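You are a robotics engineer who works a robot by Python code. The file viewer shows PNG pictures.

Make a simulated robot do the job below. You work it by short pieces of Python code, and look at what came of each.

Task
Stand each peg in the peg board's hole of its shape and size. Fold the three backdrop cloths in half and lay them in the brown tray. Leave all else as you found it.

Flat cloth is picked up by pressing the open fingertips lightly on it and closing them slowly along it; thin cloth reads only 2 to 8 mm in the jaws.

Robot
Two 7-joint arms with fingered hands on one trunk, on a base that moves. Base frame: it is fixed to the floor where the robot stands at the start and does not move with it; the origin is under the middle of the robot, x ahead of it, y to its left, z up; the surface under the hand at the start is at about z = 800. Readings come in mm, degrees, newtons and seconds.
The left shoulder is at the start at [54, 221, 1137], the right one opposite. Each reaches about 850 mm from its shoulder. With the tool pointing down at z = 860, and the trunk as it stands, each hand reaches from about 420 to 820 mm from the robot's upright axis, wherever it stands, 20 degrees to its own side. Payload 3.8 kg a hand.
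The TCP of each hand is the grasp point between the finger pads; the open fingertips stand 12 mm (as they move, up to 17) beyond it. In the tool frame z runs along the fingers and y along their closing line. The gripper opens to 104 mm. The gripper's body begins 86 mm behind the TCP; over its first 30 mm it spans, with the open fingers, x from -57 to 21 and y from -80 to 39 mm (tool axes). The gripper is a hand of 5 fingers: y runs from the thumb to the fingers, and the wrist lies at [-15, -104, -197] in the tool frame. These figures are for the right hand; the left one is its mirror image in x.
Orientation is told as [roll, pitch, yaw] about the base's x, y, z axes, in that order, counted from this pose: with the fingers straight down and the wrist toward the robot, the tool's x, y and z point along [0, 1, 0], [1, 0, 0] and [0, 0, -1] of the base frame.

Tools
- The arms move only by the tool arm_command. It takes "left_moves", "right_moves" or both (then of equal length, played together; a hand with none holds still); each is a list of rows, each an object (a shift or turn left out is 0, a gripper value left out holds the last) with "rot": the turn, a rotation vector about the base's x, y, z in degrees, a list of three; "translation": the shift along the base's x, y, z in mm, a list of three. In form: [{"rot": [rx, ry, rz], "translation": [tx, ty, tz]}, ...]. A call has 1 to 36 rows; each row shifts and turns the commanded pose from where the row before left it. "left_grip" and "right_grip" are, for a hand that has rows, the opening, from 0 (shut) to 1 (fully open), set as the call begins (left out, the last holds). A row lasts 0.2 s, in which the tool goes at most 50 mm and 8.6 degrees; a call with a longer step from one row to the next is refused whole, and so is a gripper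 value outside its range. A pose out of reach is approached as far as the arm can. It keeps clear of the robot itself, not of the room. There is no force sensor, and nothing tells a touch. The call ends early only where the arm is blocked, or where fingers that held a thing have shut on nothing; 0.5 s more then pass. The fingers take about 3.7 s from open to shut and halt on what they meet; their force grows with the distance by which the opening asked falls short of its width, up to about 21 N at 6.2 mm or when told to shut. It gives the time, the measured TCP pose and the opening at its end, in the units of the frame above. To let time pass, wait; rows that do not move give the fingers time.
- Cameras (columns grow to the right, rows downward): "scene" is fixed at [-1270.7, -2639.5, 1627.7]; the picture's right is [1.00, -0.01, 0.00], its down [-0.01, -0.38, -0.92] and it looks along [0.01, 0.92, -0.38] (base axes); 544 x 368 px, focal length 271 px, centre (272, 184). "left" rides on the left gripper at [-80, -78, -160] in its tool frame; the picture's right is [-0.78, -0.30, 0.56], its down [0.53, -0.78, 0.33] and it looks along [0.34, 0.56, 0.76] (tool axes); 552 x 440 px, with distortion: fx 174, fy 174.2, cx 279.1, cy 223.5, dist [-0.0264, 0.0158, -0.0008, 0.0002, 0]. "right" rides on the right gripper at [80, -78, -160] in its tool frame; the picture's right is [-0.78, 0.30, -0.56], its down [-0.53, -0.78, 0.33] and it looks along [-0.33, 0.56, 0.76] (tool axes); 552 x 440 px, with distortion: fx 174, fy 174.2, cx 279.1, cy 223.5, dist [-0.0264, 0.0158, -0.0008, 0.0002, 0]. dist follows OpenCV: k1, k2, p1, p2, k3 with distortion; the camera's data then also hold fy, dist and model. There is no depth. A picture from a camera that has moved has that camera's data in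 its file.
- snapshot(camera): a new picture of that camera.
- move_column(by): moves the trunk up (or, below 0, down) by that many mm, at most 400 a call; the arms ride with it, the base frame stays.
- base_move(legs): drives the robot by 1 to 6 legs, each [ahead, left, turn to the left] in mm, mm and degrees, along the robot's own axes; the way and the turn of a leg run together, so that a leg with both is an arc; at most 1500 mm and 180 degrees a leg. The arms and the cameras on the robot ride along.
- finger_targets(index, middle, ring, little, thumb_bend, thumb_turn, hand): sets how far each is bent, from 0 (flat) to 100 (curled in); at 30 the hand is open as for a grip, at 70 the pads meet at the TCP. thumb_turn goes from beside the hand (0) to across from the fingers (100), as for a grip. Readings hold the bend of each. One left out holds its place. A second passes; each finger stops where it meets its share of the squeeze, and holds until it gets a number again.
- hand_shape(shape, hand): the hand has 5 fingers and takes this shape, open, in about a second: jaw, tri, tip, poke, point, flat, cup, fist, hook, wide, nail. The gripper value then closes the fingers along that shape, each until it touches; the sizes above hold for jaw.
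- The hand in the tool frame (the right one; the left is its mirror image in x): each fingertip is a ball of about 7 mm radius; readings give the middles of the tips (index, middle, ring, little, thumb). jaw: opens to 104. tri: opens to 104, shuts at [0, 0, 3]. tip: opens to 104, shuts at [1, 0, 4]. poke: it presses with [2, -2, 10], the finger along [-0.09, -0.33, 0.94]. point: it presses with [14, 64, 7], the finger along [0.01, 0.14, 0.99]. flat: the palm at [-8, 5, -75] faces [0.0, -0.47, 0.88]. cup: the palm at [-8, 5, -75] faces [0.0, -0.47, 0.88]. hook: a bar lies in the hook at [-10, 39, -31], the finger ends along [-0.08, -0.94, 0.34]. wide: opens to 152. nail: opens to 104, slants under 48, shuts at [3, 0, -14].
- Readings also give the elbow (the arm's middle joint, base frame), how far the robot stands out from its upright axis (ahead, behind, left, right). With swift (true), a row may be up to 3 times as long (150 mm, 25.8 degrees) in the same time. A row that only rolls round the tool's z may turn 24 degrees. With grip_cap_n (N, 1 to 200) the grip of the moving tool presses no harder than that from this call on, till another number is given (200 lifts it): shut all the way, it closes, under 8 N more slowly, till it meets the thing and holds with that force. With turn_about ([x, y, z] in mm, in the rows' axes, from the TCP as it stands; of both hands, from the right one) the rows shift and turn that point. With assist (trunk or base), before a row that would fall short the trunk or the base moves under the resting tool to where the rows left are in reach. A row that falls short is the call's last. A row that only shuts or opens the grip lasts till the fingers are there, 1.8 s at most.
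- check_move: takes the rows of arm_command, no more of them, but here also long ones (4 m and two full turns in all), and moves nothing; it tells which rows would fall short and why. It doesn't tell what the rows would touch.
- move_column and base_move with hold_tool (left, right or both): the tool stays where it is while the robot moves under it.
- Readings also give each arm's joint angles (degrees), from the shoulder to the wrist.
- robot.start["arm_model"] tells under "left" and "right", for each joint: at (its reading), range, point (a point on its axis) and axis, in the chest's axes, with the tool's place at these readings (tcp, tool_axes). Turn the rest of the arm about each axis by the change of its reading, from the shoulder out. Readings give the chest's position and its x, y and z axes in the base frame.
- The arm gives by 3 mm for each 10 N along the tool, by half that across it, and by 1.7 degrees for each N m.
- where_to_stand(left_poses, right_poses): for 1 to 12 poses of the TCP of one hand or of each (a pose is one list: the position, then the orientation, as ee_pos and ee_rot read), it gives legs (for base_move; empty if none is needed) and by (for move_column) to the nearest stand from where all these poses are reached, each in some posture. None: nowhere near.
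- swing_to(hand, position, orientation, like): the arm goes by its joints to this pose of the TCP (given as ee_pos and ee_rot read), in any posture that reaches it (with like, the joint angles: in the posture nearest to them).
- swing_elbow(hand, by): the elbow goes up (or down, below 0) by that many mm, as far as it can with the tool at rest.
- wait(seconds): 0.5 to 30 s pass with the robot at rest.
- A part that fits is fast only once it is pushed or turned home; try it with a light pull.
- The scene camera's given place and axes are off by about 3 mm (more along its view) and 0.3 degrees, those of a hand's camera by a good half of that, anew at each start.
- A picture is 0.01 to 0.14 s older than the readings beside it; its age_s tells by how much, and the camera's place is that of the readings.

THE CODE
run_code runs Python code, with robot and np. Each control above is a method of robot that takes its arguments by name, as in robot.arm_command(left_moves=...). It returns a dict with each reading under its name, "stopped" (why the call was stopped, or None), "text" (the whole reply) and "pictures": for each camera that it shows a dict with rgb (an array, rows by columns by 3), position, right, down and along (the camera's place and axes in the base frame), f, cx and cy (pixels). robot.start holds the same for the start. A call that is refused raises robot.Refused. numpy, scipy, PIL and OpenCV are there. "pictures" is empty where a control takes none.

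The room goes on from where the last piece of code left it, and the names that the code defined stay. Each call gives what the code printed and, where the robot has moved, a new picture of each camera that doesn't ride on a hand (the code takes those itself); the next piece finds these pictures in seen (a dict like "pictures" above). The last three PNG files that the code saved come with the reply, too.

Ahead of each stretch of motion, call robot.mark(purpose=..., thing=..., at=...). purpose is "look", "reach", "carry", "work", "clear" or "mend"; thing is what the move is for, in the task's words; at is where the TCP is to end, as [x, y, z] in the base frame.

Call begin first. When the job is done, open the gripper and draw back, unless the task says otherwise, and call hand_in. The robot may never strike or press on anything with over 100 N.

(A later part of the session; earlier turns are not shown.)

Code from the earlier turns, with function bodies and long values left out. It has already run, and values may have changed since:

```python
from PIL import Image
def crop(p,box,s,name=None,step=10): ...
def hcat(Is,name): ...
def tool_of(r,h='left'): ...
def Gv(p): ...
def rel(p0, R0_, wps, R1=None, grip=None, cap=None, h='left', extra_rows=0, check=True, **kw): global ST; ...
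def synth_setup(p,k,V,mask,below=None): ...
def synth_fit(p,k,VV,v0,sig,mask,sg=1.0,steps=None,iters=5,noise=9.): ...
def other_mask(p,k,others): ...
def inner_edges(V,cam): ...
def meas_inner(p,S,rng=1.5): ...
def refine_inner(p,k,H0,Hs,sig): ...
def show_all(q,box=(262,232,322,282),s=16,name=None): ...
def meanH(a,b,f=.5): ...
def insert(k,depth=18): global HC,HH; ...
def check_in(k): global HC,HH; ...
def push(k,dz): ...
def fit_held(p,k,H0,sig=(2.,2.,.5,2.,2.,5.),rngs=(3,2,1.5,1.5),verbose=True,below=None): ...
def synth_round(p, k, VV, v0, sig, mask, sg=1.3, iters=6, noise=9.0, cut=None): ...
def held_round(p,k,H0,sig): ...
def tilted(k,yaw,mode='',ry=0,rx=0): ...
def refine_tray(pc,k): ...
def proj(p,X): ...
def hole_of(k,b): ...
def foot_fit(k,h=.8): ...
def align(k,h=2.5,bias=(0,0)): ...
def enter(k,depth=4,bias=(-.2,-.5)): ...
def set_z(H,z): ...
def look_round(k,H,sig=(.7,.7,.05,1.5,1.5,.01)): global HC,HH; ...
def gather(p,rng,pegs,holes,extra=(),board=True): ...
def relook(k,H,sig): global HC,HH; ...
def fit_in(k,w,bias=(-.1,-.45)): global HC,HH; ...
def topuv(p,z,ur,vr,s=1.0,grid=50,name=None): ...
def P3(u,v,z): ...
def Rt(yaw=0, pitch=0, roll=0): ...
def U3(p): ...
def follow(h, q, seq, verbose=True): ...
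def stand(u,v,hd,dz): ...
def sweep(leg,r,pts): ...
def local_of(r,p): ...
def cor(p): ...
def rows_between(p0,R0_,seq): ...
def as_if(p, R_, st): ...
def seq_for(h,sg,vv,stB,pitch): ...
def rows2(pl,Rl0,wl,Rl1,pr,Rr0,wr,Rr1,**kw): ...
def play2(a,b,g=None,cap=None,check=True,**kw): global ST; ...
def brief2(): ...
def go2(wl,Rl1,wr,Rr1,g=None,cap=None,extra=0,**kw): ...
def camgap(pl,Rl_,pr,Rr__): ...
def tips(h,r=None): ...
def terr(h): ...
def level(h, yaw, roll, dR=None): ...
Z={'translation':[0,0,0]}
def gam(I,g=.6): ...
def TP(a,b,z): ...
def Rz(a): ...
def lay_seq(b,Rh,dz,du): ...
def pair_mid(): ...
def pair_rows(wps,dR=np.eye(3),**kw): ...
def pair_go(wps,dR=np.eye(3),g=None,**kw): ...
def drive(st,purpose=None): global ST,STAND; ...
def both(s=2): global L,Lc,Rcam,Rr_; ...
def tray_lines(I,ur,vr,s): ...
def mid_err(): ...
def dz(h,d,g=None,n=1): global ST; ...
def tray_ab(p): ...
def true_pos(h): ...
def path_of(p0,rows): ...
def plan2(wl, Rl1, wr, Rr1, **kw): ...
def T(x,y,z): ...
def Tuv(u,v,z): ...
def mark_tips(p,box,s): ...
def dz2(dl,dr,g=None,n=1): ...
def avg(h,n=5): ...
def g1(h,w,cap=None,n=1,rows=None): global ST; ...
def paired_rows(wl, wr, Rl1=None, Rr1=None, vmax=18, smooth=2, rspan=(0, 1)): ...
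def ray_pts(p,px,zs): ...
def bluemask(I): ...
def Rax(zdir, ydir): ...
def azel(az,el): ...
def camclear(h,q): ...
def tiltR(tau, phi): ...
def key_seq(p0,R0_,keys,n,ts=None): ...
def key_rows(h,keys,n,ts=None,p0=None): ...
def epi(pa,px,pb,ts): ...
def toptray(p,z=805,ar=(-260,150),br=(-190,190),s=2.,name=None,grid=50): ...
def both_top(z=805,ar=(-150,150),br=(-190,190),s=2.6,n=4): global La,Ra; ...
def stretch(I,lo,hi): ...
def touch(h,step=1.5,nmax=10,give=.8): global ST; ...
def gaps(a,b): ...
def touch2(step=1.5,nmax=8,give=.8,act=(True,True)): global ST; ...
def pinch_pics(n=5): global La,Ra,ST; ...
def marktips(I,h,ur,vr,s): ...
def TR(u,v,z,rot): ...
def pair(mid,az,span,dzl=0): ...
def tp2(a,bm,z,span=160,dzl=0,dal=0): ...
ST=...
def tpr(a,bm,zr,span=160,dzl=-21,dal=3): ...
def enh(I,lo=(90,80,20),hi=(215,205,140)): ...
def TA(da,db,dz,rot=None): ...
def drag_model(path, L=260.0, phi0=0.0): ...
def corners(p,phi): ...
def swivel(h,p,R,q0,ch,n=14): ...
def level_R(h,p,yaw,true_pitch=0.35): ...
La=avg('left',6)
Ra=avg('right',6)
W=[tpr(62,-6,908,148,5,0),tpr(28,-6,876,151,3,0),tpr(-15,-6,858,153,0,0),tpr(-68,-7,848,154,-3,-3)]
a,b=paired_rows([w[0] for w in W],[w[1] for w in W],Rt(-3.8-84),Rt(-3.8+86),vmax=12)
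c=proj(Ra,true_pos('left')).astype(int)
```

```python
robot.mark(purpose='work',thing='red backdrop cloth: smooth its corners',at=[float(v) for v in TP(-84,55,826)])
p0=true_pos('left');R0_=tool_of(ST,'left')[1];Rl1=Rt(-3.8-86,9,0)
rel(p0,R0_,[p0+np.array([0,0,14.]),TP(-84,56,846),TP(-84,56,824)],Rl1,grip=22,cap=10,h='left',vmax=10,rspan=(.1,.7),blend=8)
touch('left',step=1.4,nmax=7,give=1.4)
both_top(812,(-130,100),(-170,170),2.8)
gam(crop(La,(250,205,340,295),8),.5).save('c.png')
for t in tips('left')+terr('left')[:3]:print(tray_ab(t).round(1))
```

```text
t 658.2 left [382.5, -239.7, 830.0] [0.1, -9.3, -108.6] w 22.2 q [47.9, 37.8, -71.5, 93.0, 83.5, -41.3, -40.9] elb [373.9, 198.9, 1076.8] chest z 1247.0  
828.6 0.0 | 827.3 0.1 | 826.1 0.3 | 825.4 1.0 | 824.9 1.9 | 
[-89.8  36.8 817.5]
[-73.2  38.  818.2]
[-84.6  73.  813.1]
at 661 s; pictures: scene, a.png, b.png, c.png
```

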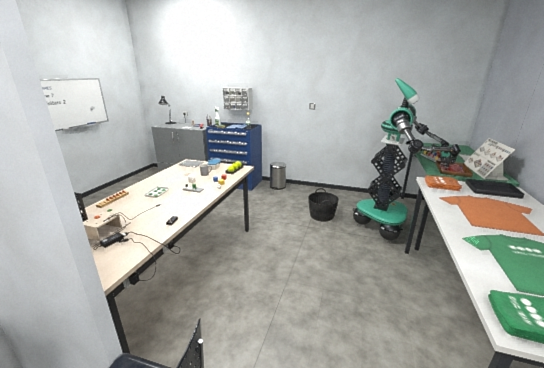

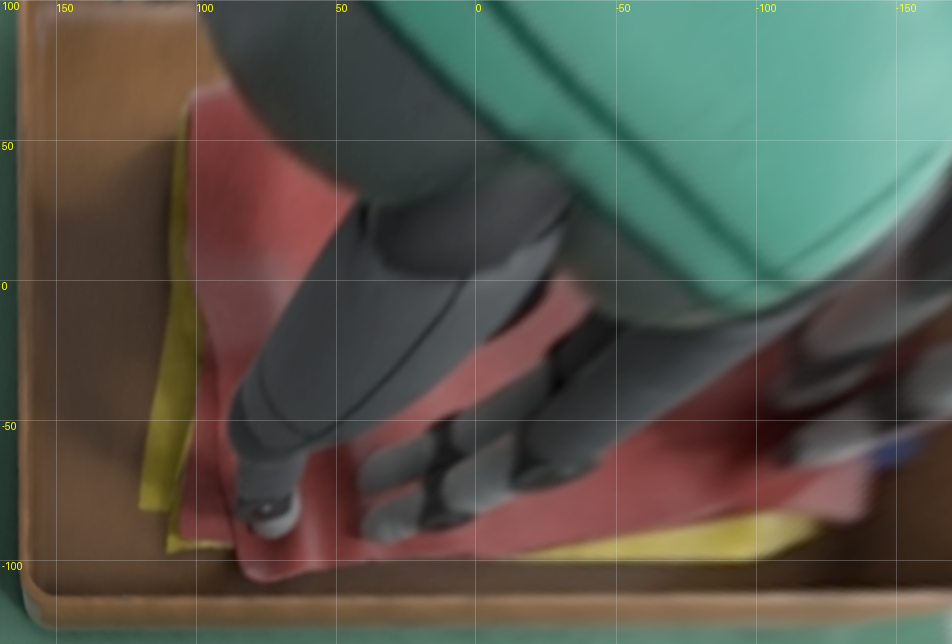

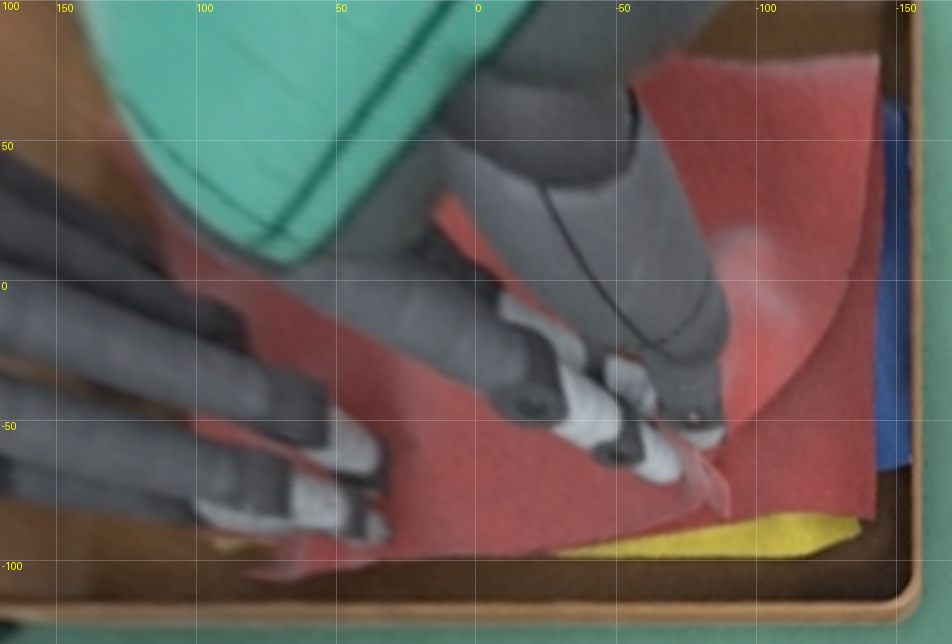

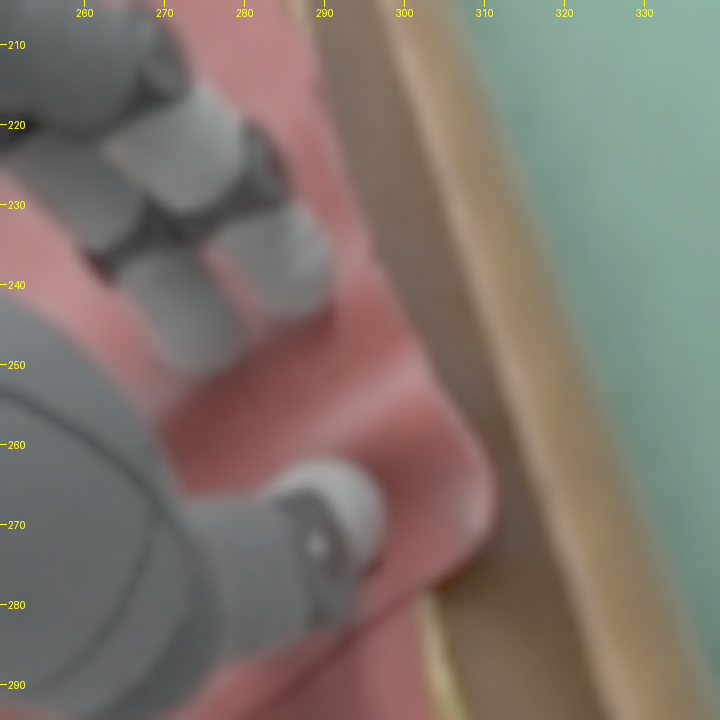

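```python
a=[TA(.8,1.4,0)]+[TA(1.6,2.8,0)]*4+[TA(.8,1.4,0)]
b=[TA(0,-2.2,-.6)]+[TA(0,-4.4,-1.2)]*4+[TA(0,-2.2,-.6)]
play2(a,b)
both_top(814,(-130,100),(-170,170),2.8)
hcat([gam(crop(La,(245,210,335,300),7),.55),gam(crop(Ra,(222,210,312,300),7),.55)],'c.png')
print(tray_ab(true_pos('left')),tray_ab(true_pos('right')))
```

```text
left uvz [447.4 -92.5 824.9] rpy [0.1, -9.4, -108.6] w 22.6 q [ 47.  39. -70.  92.  86. -42. -45.] elb [ 288.  313. 1076.] bend [62.0, 62.0, 95.0, 96.0, 62.0, 100.0]
right uvz [ 434.7 -267.9  837.7] rpy [0.0, -0.1, 63.6] w 0.0 q [ 38.  37. -42.  81.  84. -77. -73.] elb [ 112. -431. 1057.] bend [68.0, 69.0, 100.0, 100.0, 70.0, 100.0]
t 662.5 chest z 1247.0 out [540.0, 390.0, 460.0, 460.0] 
[-76.28  68.47 819.08] [ -70.24 -103.27  840.45]
at 662 s; pictures: scene, a.png, b.png, c.png
```

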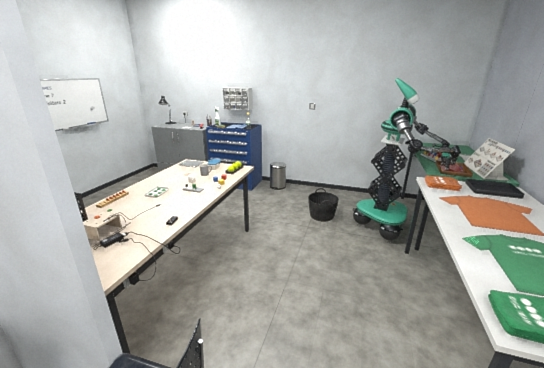

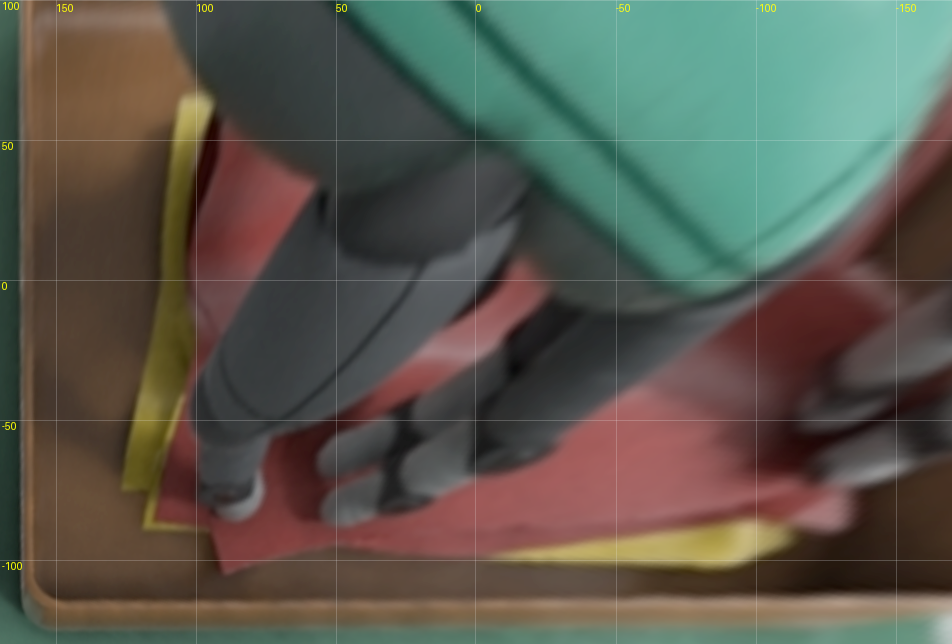

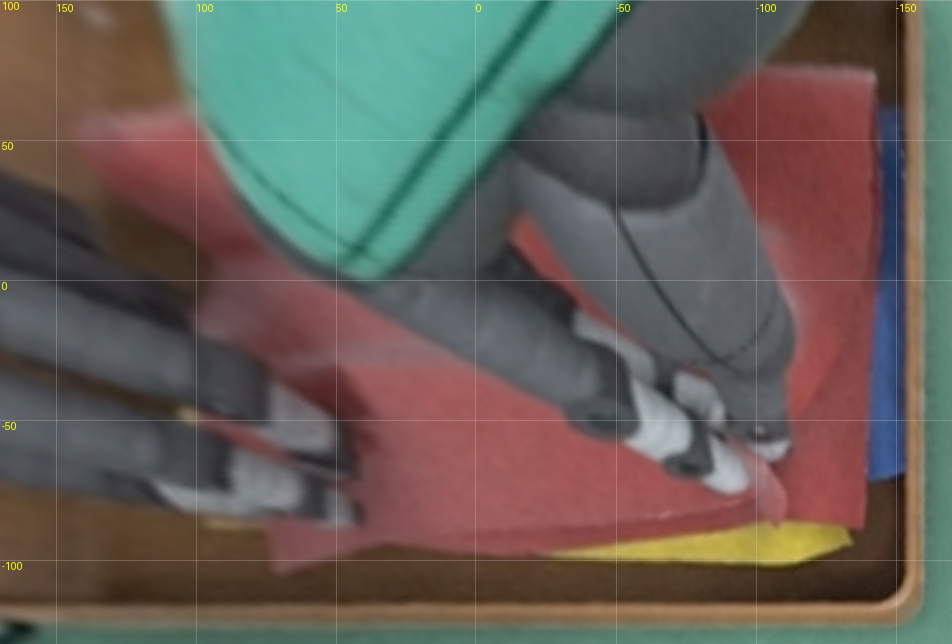

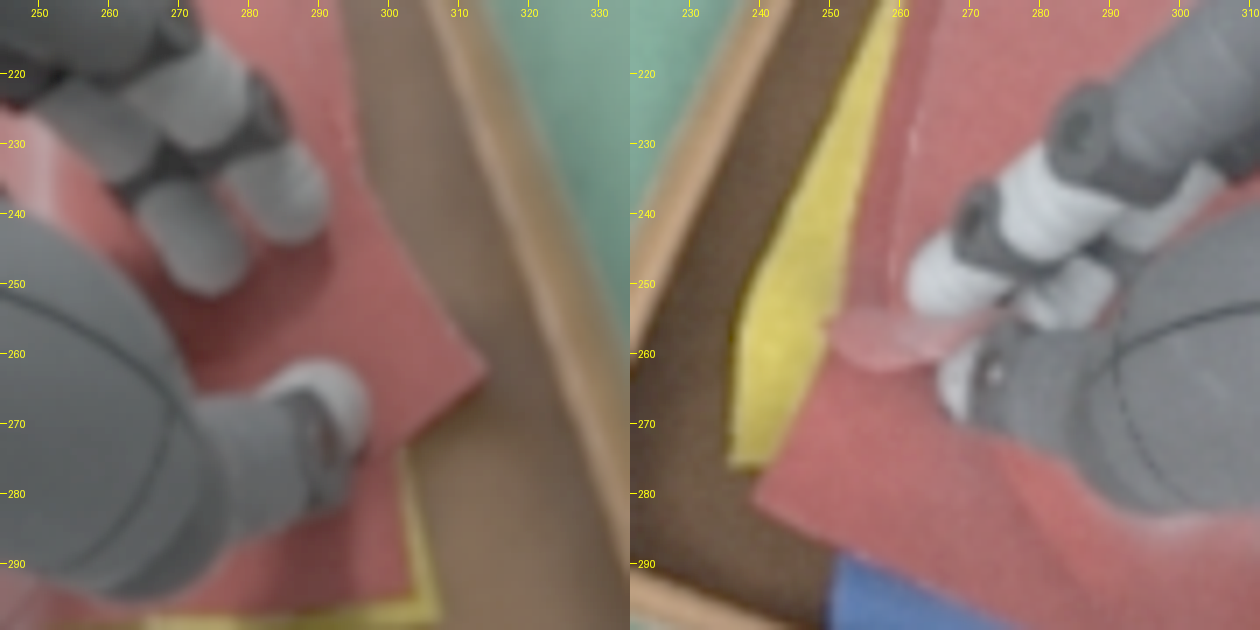

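```python
p0=true_pos('right');R0_=tool_of(ST,'right')[1];Rr1=Rt(-3.8+88,9,0)
rel(p0,R0_,[TP(-68,-96,836),TP(-66,-87,826)],Rr1,h='right',vmax=6,blend=5)
touch('right',step=1.4,nmax=7,give=2.0)
both_top(814,(-130,100),(-170,170),2.8)
hcat([gam(crop(La,(245,210,335,300),7),.55),gam(crop(Ra,(222,210,312,300),7),.55)],'c.png')
print(tray_ab(true_pos('left')),tray_ab(true_pos('right')))
```

```text
t 664.0 right [335.5, -381.2, 823.6] [-0.2, -8.8, 65.4] w 0.0 q [36.1, 33.6, -39.0, 73.8, 90.2, -76.7, -82.5] elb [-24.0, -431.1, 1046.1] chest z 1247.0  
821.4 -0.8 | 820.6 -0.2 | 819.5 0.1 | 818.8 0.8 | 818.7 2.1 | 
[-76.21  69.9  819.57] [-65.32 -88.37 821.73]
at 667 s; pictures: scene, a.png, b.png, c.png
```

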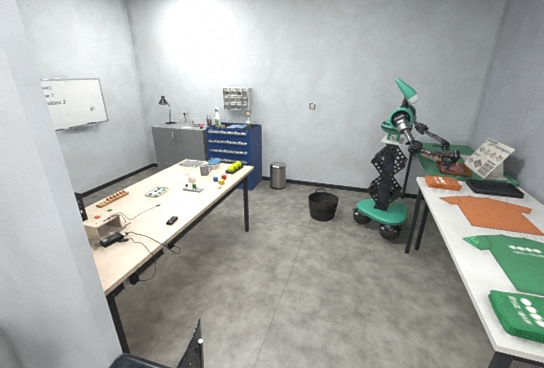

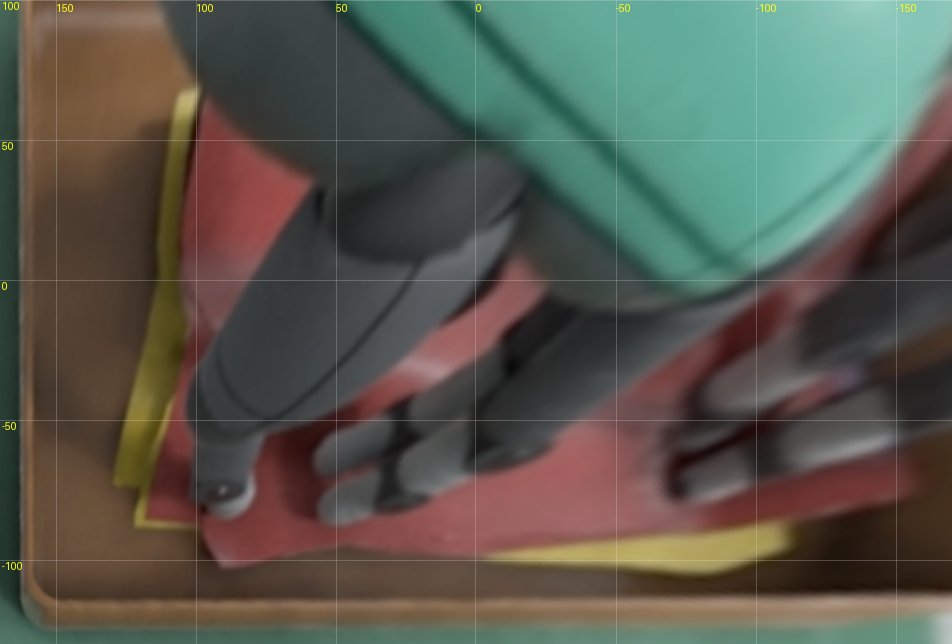

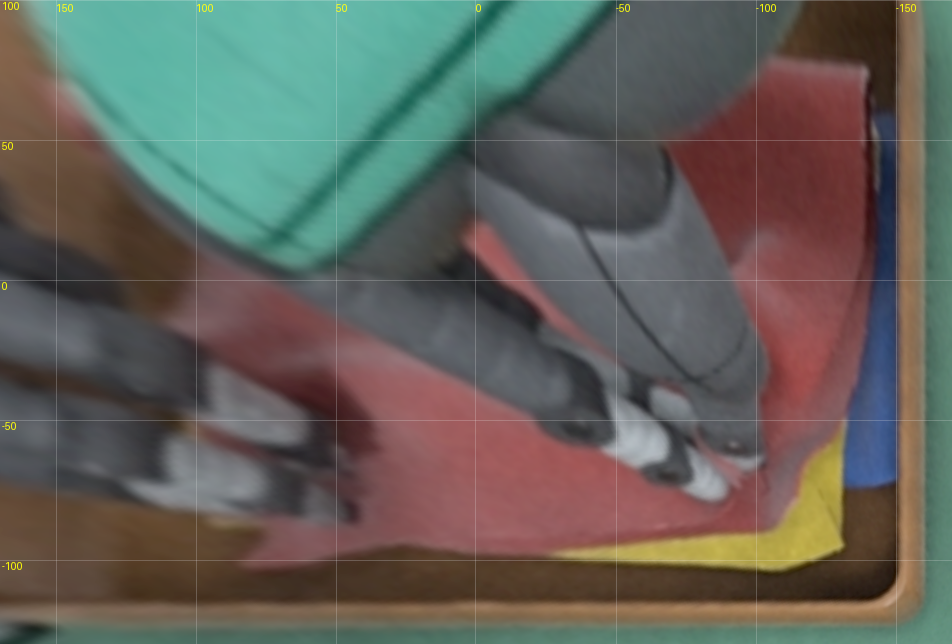

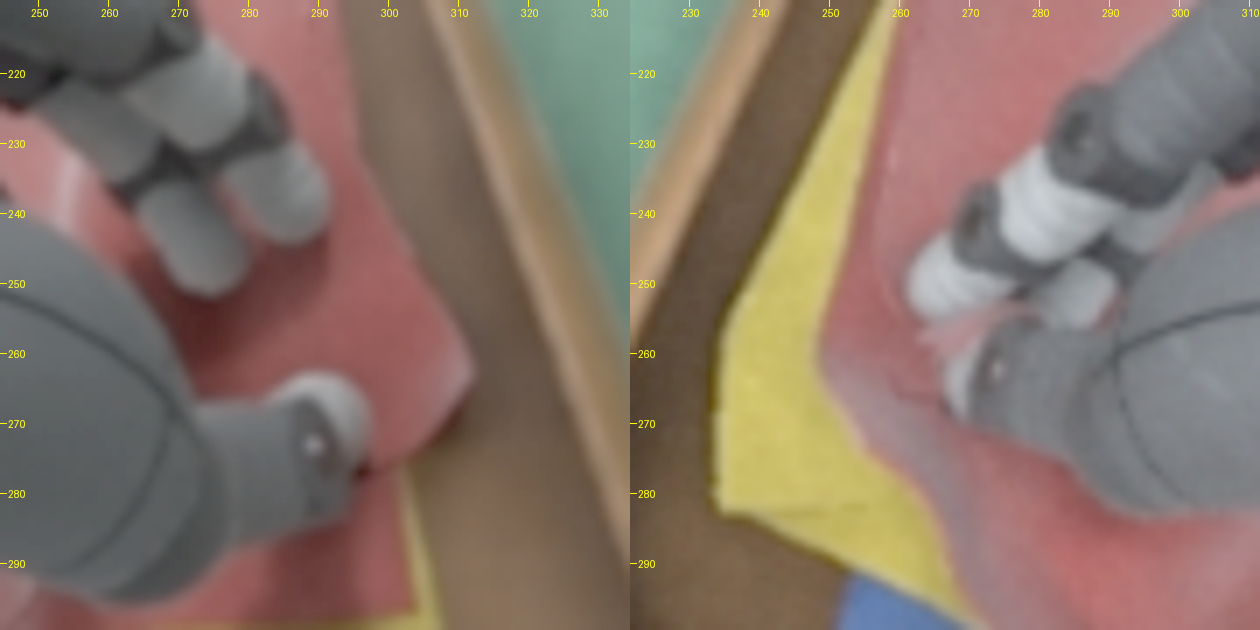

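```python
g1('right',30,cap=20,rows=[TA(0,-2,2.2),TA(0,-3,1.2),TA(0,-4,.8),TA(0,-4,.5),TA(0,-4,0),TA(0,-3,0),Z])
both_top(814,(-130,100),(-170,170),2.8)
hcat([gam(crop(La,(245,210,335,300),7),.55),gam(crop(Ra,(222,210,312,300),7),.55)],'c.png')
for t in tips('right')+terr('right')[:3]:print(tray_ab(t).round(1))
```

```text
right dz 2.1 w 22.2 [70.0, 70.0, 98.0, 99.0, 64.0, 100.0] [[8.3, 10.9, 0.9], [-9.0, 9.5, 0.0], [1.7, -4.8, -1.9]] None 668.7
[-73.2 -97.3 824.5]
[-56.  -99.5 825.2]
[ -67.2 -113.5  824.9]
at 669 s; pictures: scene, a.png, b.png, c.png
```

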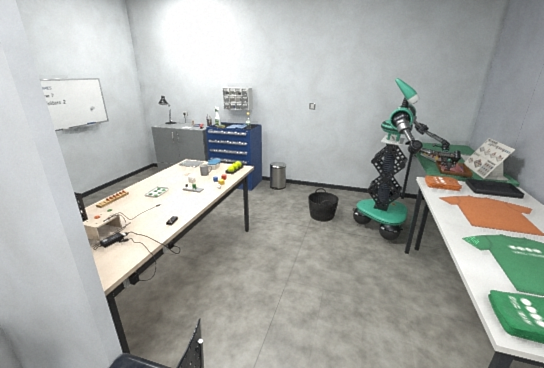

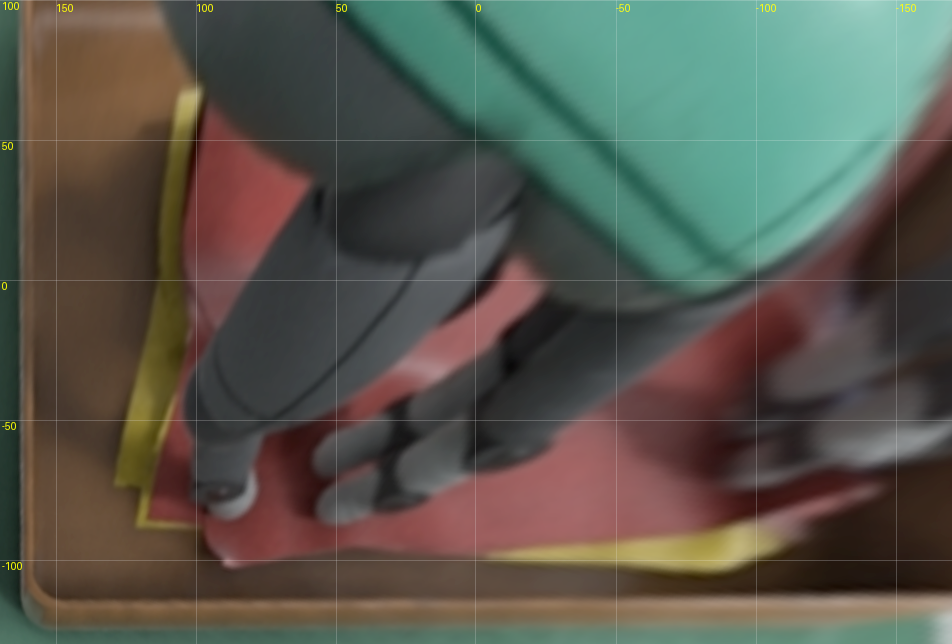

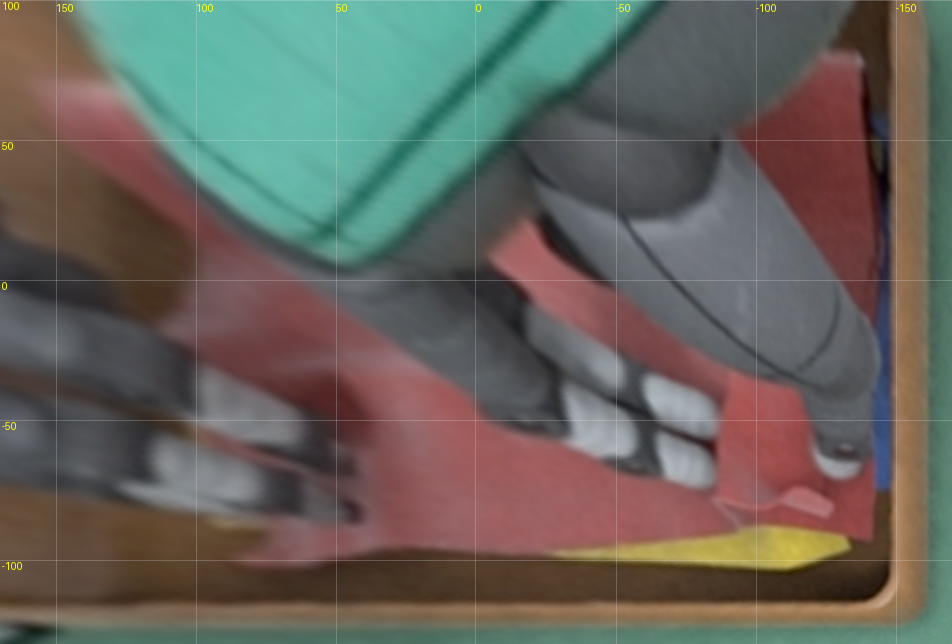

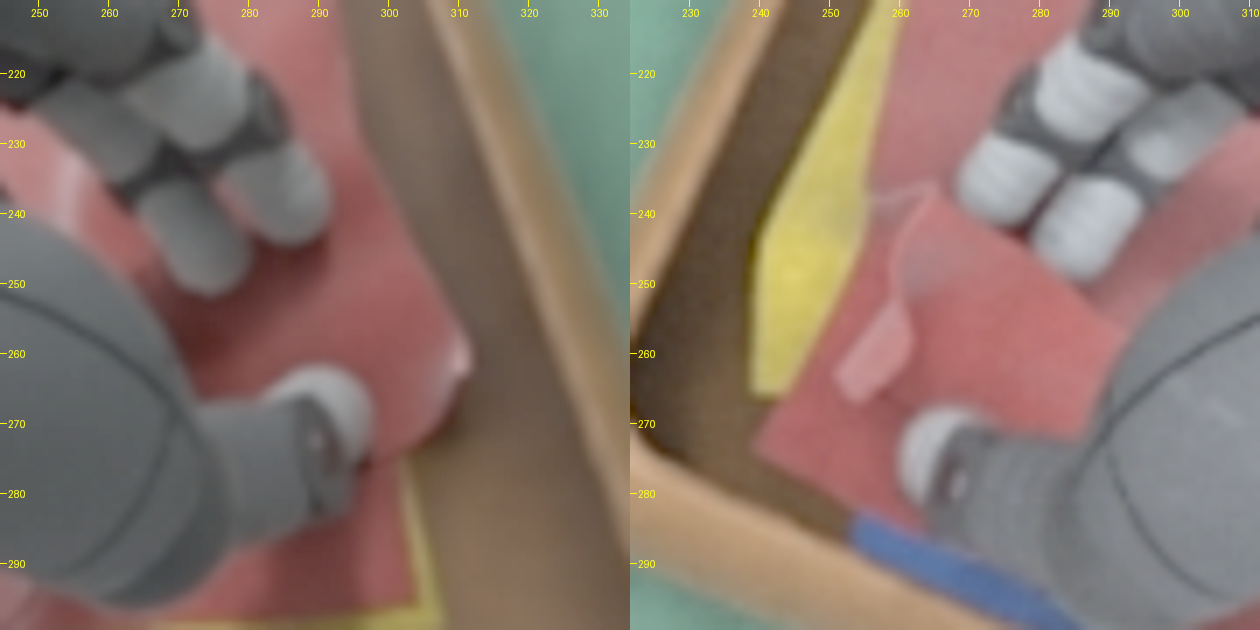

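```python
robot.mark(purpose='clear',thing='red backdrop cloth',at=[float(v) for v in TP(-85,85,890)])
play2([T(0,0,5),T(0,0,12),TA(-3,4,20),TA(-4,6,20),TA(-2,3,10)],[T(0,0,5),T(0,0,12),TA(-4,-3,20),TA(-6,-4,20),TA(-3,-2,10)],check=False)
both_top(816,(-130,120),(-170,170),2.8)
ps=[robot.snapshot(camera='scene')['pictures']['scene'] for _ in range(6)];sc=dict(ps[0]);sc['rgb']=np.mean([p['rgb'] for p in ps],0).astype(np.uint8)
gam(crop(sc,(428,150,478,185),18),.7).save('c.png')
```

```text
left uvz [439.3 -77.3 890.8] rpy [0.2, -9.3, -108.6] w 23.8 q [ 52.  46. -69. 103.  86. -46. -36.] elb [ 291.  342. 1104.] bend [62.0, 62.0, 95.0, 96.0, 61.0, 100.0]
right uvz [ 426.2 -281.3  887.7] rpy [-0.2, -8.7, 65.3] w 29.6 q [ 36.  41. -34.  84.  94. -82. -76.] elb [  98. -445. 1063.] bend [58.0, 58.0, 95.0, 96.0, 58.0, 100.0]
t 670.5 chest z 1246.5 out [540.0, 390.0, 480.0, 480.0]
at 670 s; pictures: scene, a.png, b.png, c.png
```

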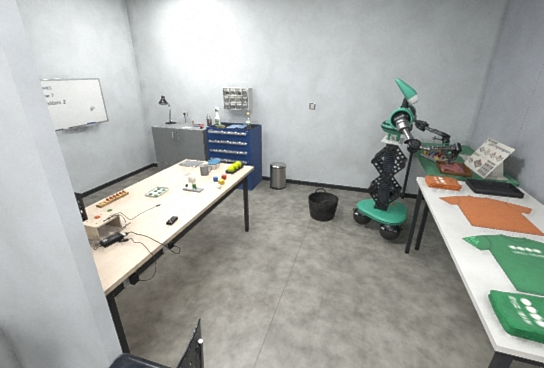

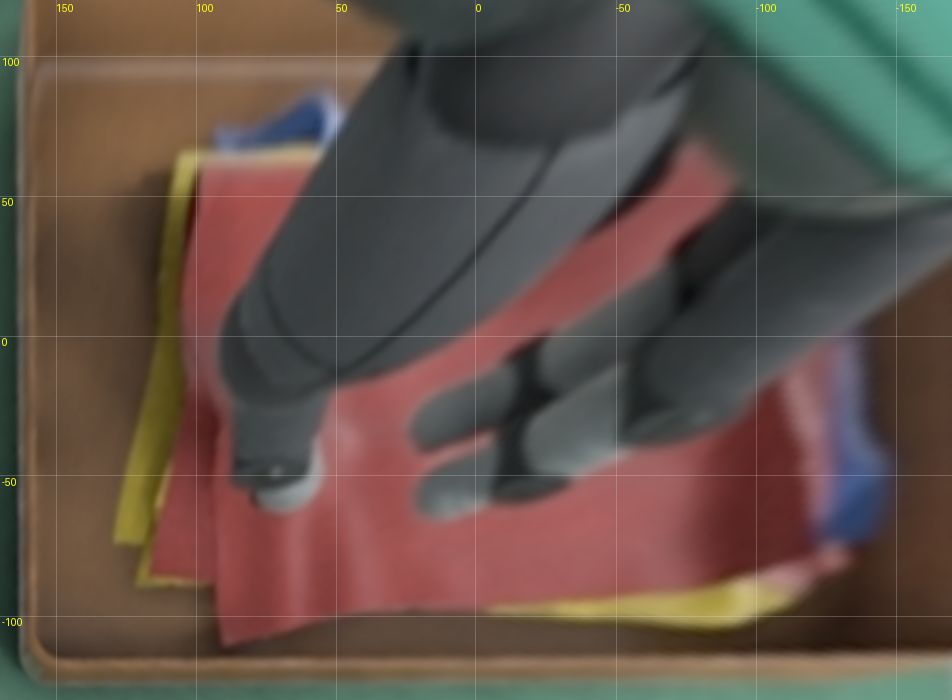

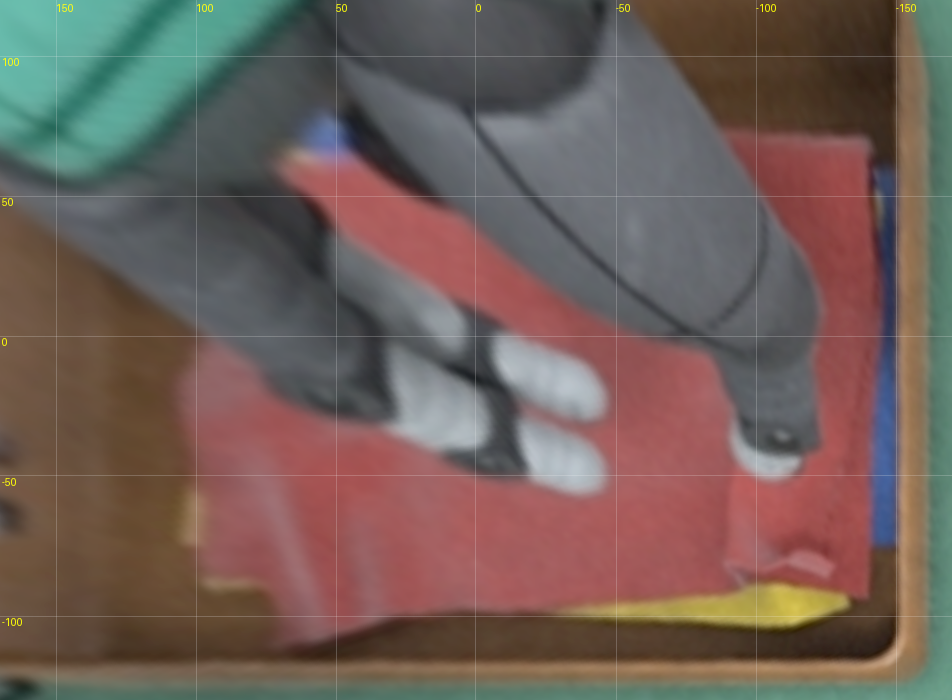

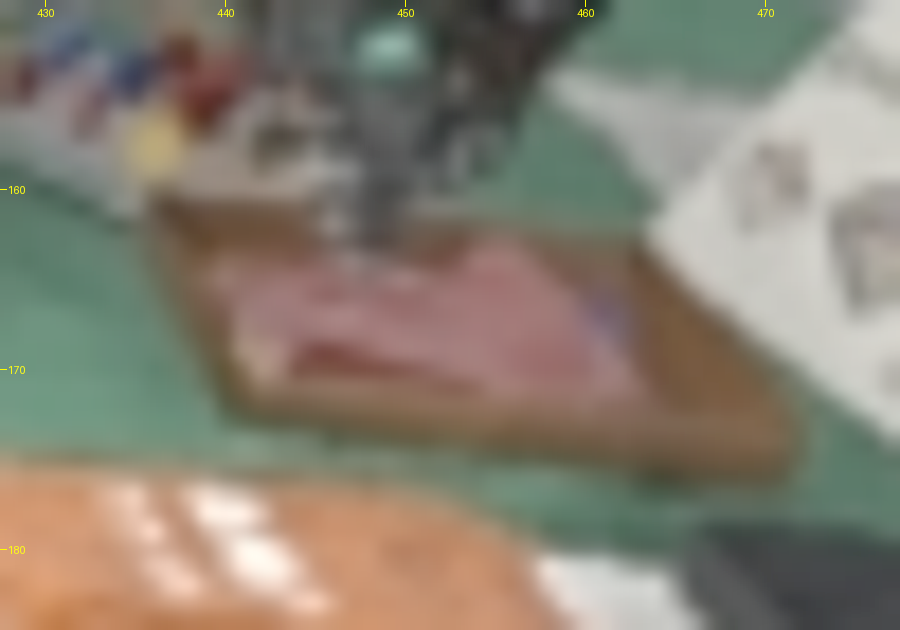

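```python
Rl1=Rt(-3.8-75,9,0);Rr1=Rt(-3.8+88,9,0)
tl=TP(-97,74,820)-Rl1@np.array(ST['left_fingertips'][4]);tr=TP(-64,-114,830)-Rr1@np.array(ST['right_fingertips'][4])
print(tray_ab(tl),tray_ab(tr))
robot.mark(purpose='work',thing='red backdrop cloth: smooth its corners',at=[float(v) for v in tl])
a,b=paired_rows([tl+[0,0,25],tl],[tr+[0,0,22],tr],Rl1,Rr1,vmax=14,rspan=(0,.7))
if gaps(a,b)>90:play2(a,b)
both_top(808,(-130,40),(-170,170),2.8)
for h in('left','right'):
    for t in tips(h)+terr(h)[:3]:print(h,tray_ab(t).round(1))
hcat([gam(crop(La,(255,220,345,310),7),.55),gam(crop(Ra,(222,220,312,310),7),.55)],'c.png')
```

```text
[-92.87  56.25 825.82] [-63.52 -91.79 836.15]
span [201. 195. 183. 168. 156. 151. 151. 151.]
camgap [392, 377, 356, 339, 332, 332, 332]
left uvz [ 430.1 -103.8  831.2] rpy [-0.1, -9.0, -97.5] w 23.8 q [ 46.  41. -73. 101.  65. -37. -16.] elb [ 282.  322. 1075.] bend [62.0, 62.0, 95.0, 96.0, 61.0, 100.0]
right uvz [ 441.8 -256.5  833.4] rpy [0.2, -9.2, 65.3] w 29.6 q [ 37.  34. -39.  74.  91. -78. -82.] elb [ 117. -420. 1049.] bend [58.0, 58.0, 95.0, 96.0, 58.0, 100.0]
t 672.4 chest z 1246.6 out [550.0, 390.0, 460.0, 450.0] 
left [-95.5  36.4 823.9]
left [-79.4  40.7 824.5]
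left [-96.9  73.8 819.8]
right [-71.9 -68.8 836.3]
right [-53.3 -70.6 836.1]
right [ -64.3 -113.9  830.2]
at 672 s; pictures: scene, a.png, b.png, c.png
```

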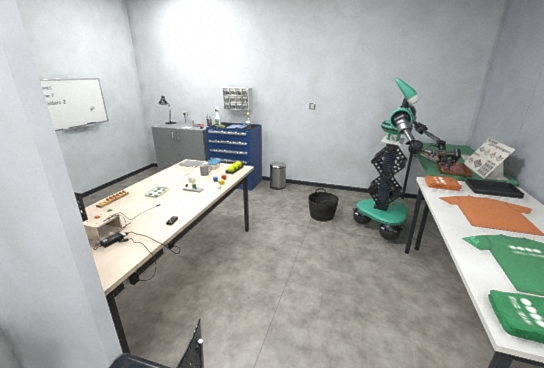

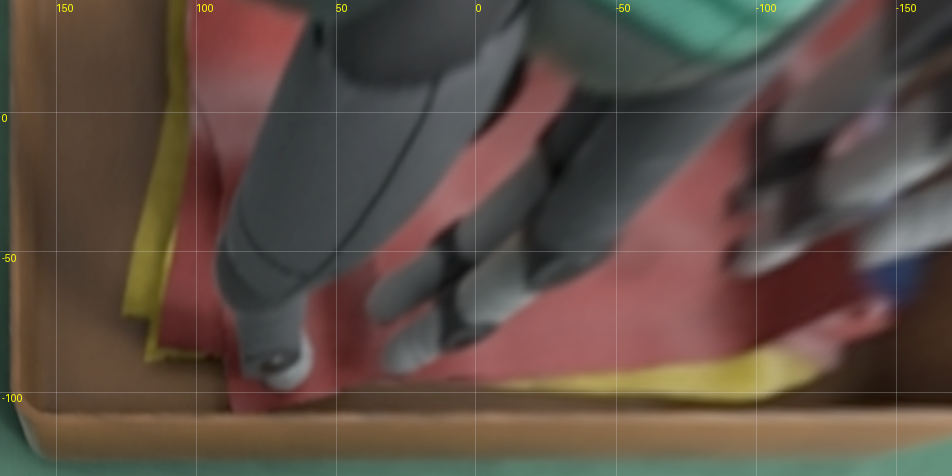

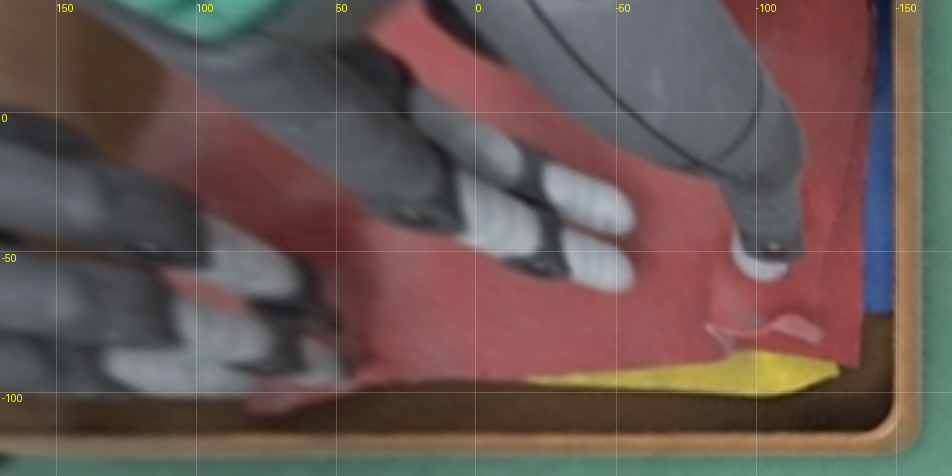

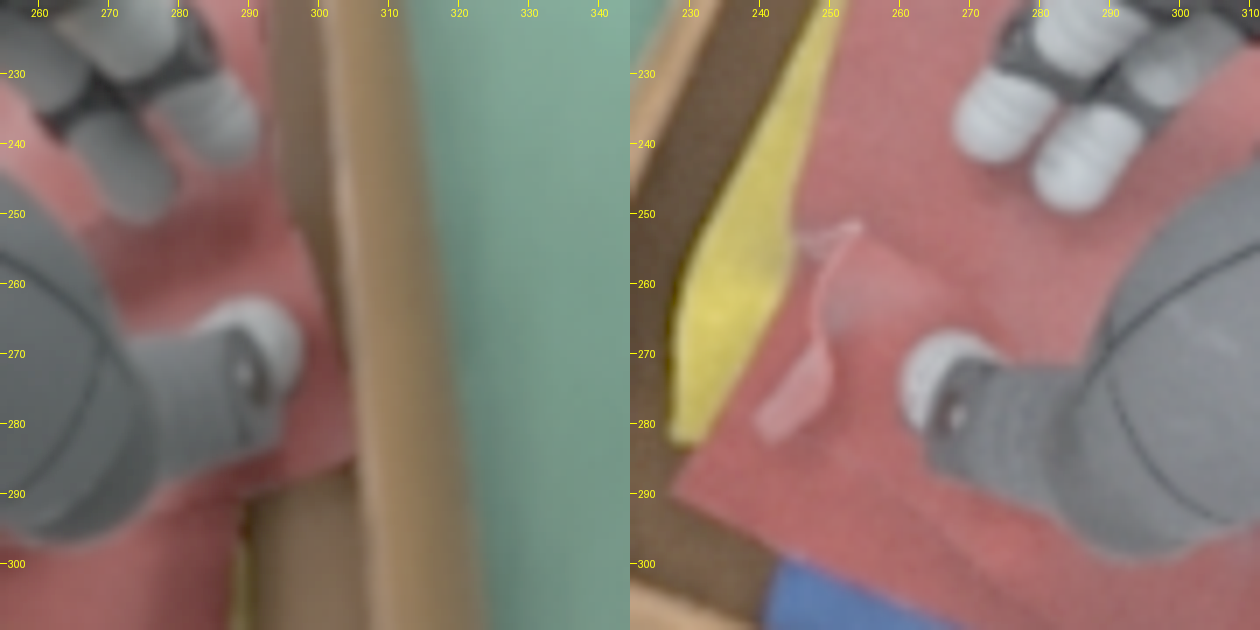

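```python
play2([T(0,0,-3.5),T(0,0,-2.5)],[T(0,0,-7),T(0,0,-4)],check=False)
touch2(step=1.2,nmax=6,give=1.0)
g1('left',None,rows=[TA(0,2,0),TA(0,4,0),TA(0,4,0),TA(.5,4,0),TA(1.5,4,0),TA(3,2,0),TA(3,0,.3),TA(1.5,0,.3)])
both_top(808,(-130,40),(-170,170),2.8)
for h in('left','right'):print(h,tray_ab(tips(h)[2]+terr(h)[:3]).round(1))
hcat([gam(crop(La,(255,220,345,310),7),.55),gam(crop(Ra,(222,220,312,310),7),.55)],'c.png')
```

```text
left uvz [ 430.  -104.   825.2] rpy [-0.2, -8.9, -97.5] w 23.8 q [ 46.  40. -73. 100.  65. -36. -17.] elb [ 281.  321. 1073.] bend [62.0, 62.0, 95.0, 96.0, 61.0, 100.0]
right uvz [ 441.8 -256.7  822.2] rpy [0.2, -9.2, 65.3] w 29.6 q [ 37.  33. -39.  72.  91. -77. -83.] elb [ 119. -416. 1046.] bend [58.0, 58.0, 95.0, 96.0, 59.0, 100.0]
t 673.2 chest z 1246.6 out [540.0, 390.0, 460.0, 440.0] 
[823.9 821.5] [-0.1  0.5]
[822.7 821.6] [-0.1  1.8]
[821.9 821.3] [0.3 1.5]
[822.4 821.2] [2.  1.4]
left dz 0.1 w 24.2 [62.0, 62.0, 95.0, 96.0, 60.0, 100.0] [[-7.7, 17.8, 4.5], [9.0, 17.9, 3.9], [0.2, -20.7, 3.2]] None 677.6
left [-89.5  95.  810.4]
right [ -64.6 -114.   818.9]
at 678 s; pictures: scene, a.png, b.png, c.png
```

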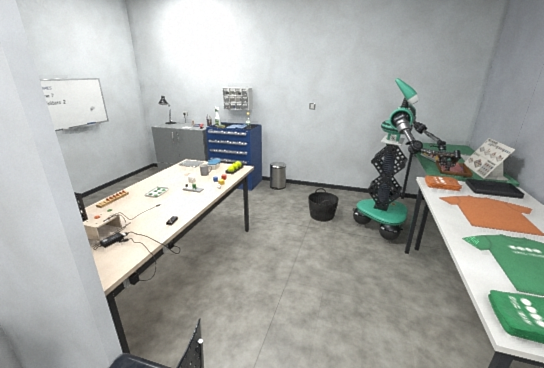

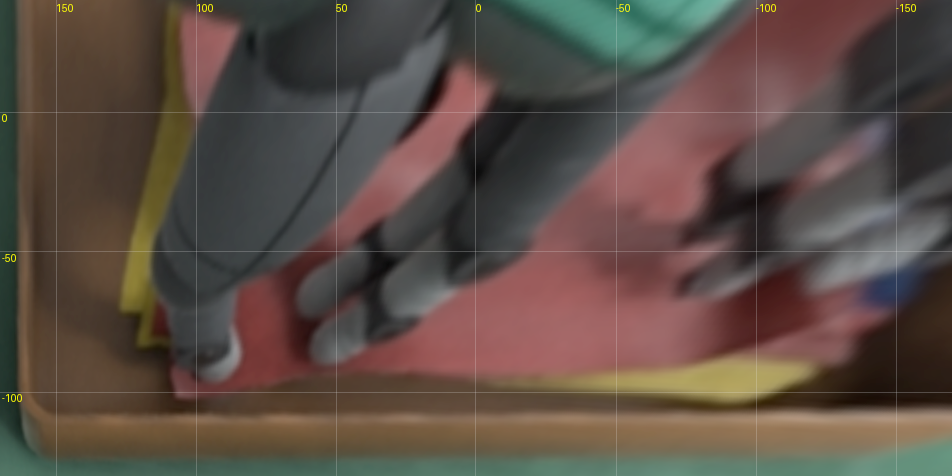

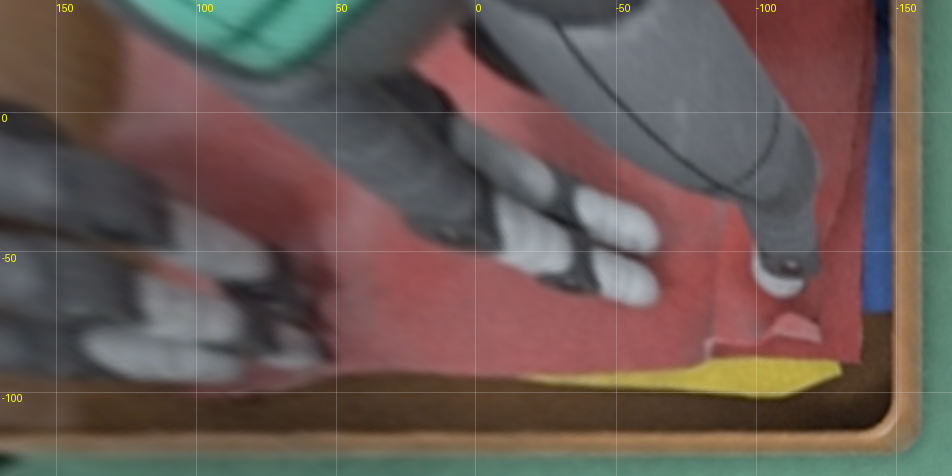

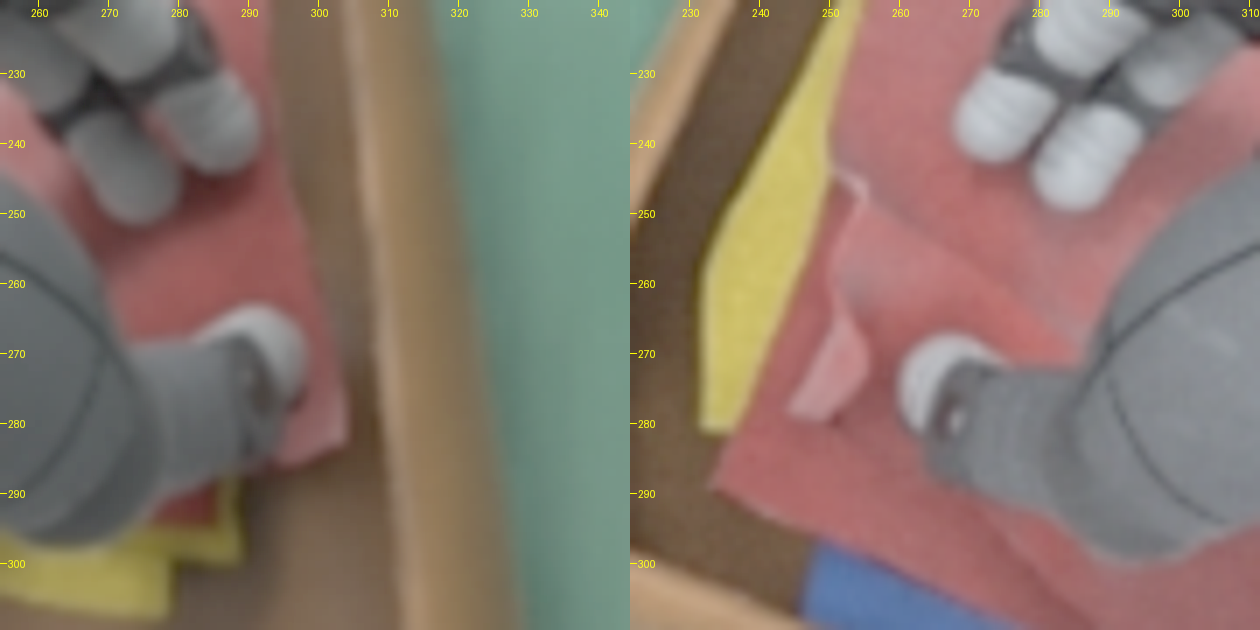

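```python
robot.mark(purpose='clear',thing='red backdrop cloth',at=[float(v) for v in P3(400,20,990)])
play2([T(0,0,5),T(0,0,12),T(0,0,20)],[T(0,0,5),T(0,0,12),T(0,0,20)],check=False)
pl,Rl0=tool_of(ST,'left');pr,Rr0=tool_of(ST,'right')
a,b=rows2(pl,Rl0,[pl+[0,0,50],P3(440,30,990)],Rt(-30,0,0),pr,Rr0,[pr+[0,0,50],P3(410,-330,990)],Rt(10,0,0),vmax=25,rspan=(.2,1))
if gaps(a,b)>100:play2(a,b,g=(104,104),cap=20)
both_top(816,(-140,140),(-180,180),2.6,n=8)
hcat([gam(Image.fromarray(La['rgb']),.8),gam(Image.fromarray(Ra['rgb']),.8)],'c.png')
```

```text
left uvz [440.1 -84.5 857.8] rpy [-0.1, -9.0, -97.5] w 21.8 q [ 49.  45. -72. 104.  70. -38. -18.] elb [ 284.  340. 1093.] bend [62.0, 62.0, 96.0, 96.0, 62.0, 100.0]
right uvz [ 441.6 -256.9  857.1] rpy [0.2, -9.0, 65.8] w 29.2 q [ 38.  35. -38.  78.  92. -80. -79.] elb [ 116. -425. 1054.] bend [58.0, 58.0, 95.0, 96.0, 59.0, 100.0]
t 678.7 chest z 1246.5 out [550.0, 390.0, 480.0, 450.0] 
camgap [351, 351, 351, 349, 337, 327, 319, 311, 304, 296, 289, 282, 275, 269, 266, 265]
left uvz [440.3  30.5 990.1] rpy [0.0, 0.2, -48.9] w 97.1 q [ 52.  62. -59. 134.  45. -73.  49.] elb [ 257.  407. 1153.] bend [31.0, 30.0, 95.0, 96.0, 34.0, 97.0]
right uvz [ 410.1 -329.5  990.3] rpy [0.2, 0.0, -8.8] w 98.7 q [ 26.  62. -25. 124.  55. -70.  22.] elb [  21. -504. 1118.] bend [30.0, 30.0, 95.0, 96.0, 33.0, 97.0]
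t 682.4 chest z 1247.4 out [530.0, 390.0, 540.0, 550.0]
at 683 s; pictures: scene, a.png, b.png, c.png
```

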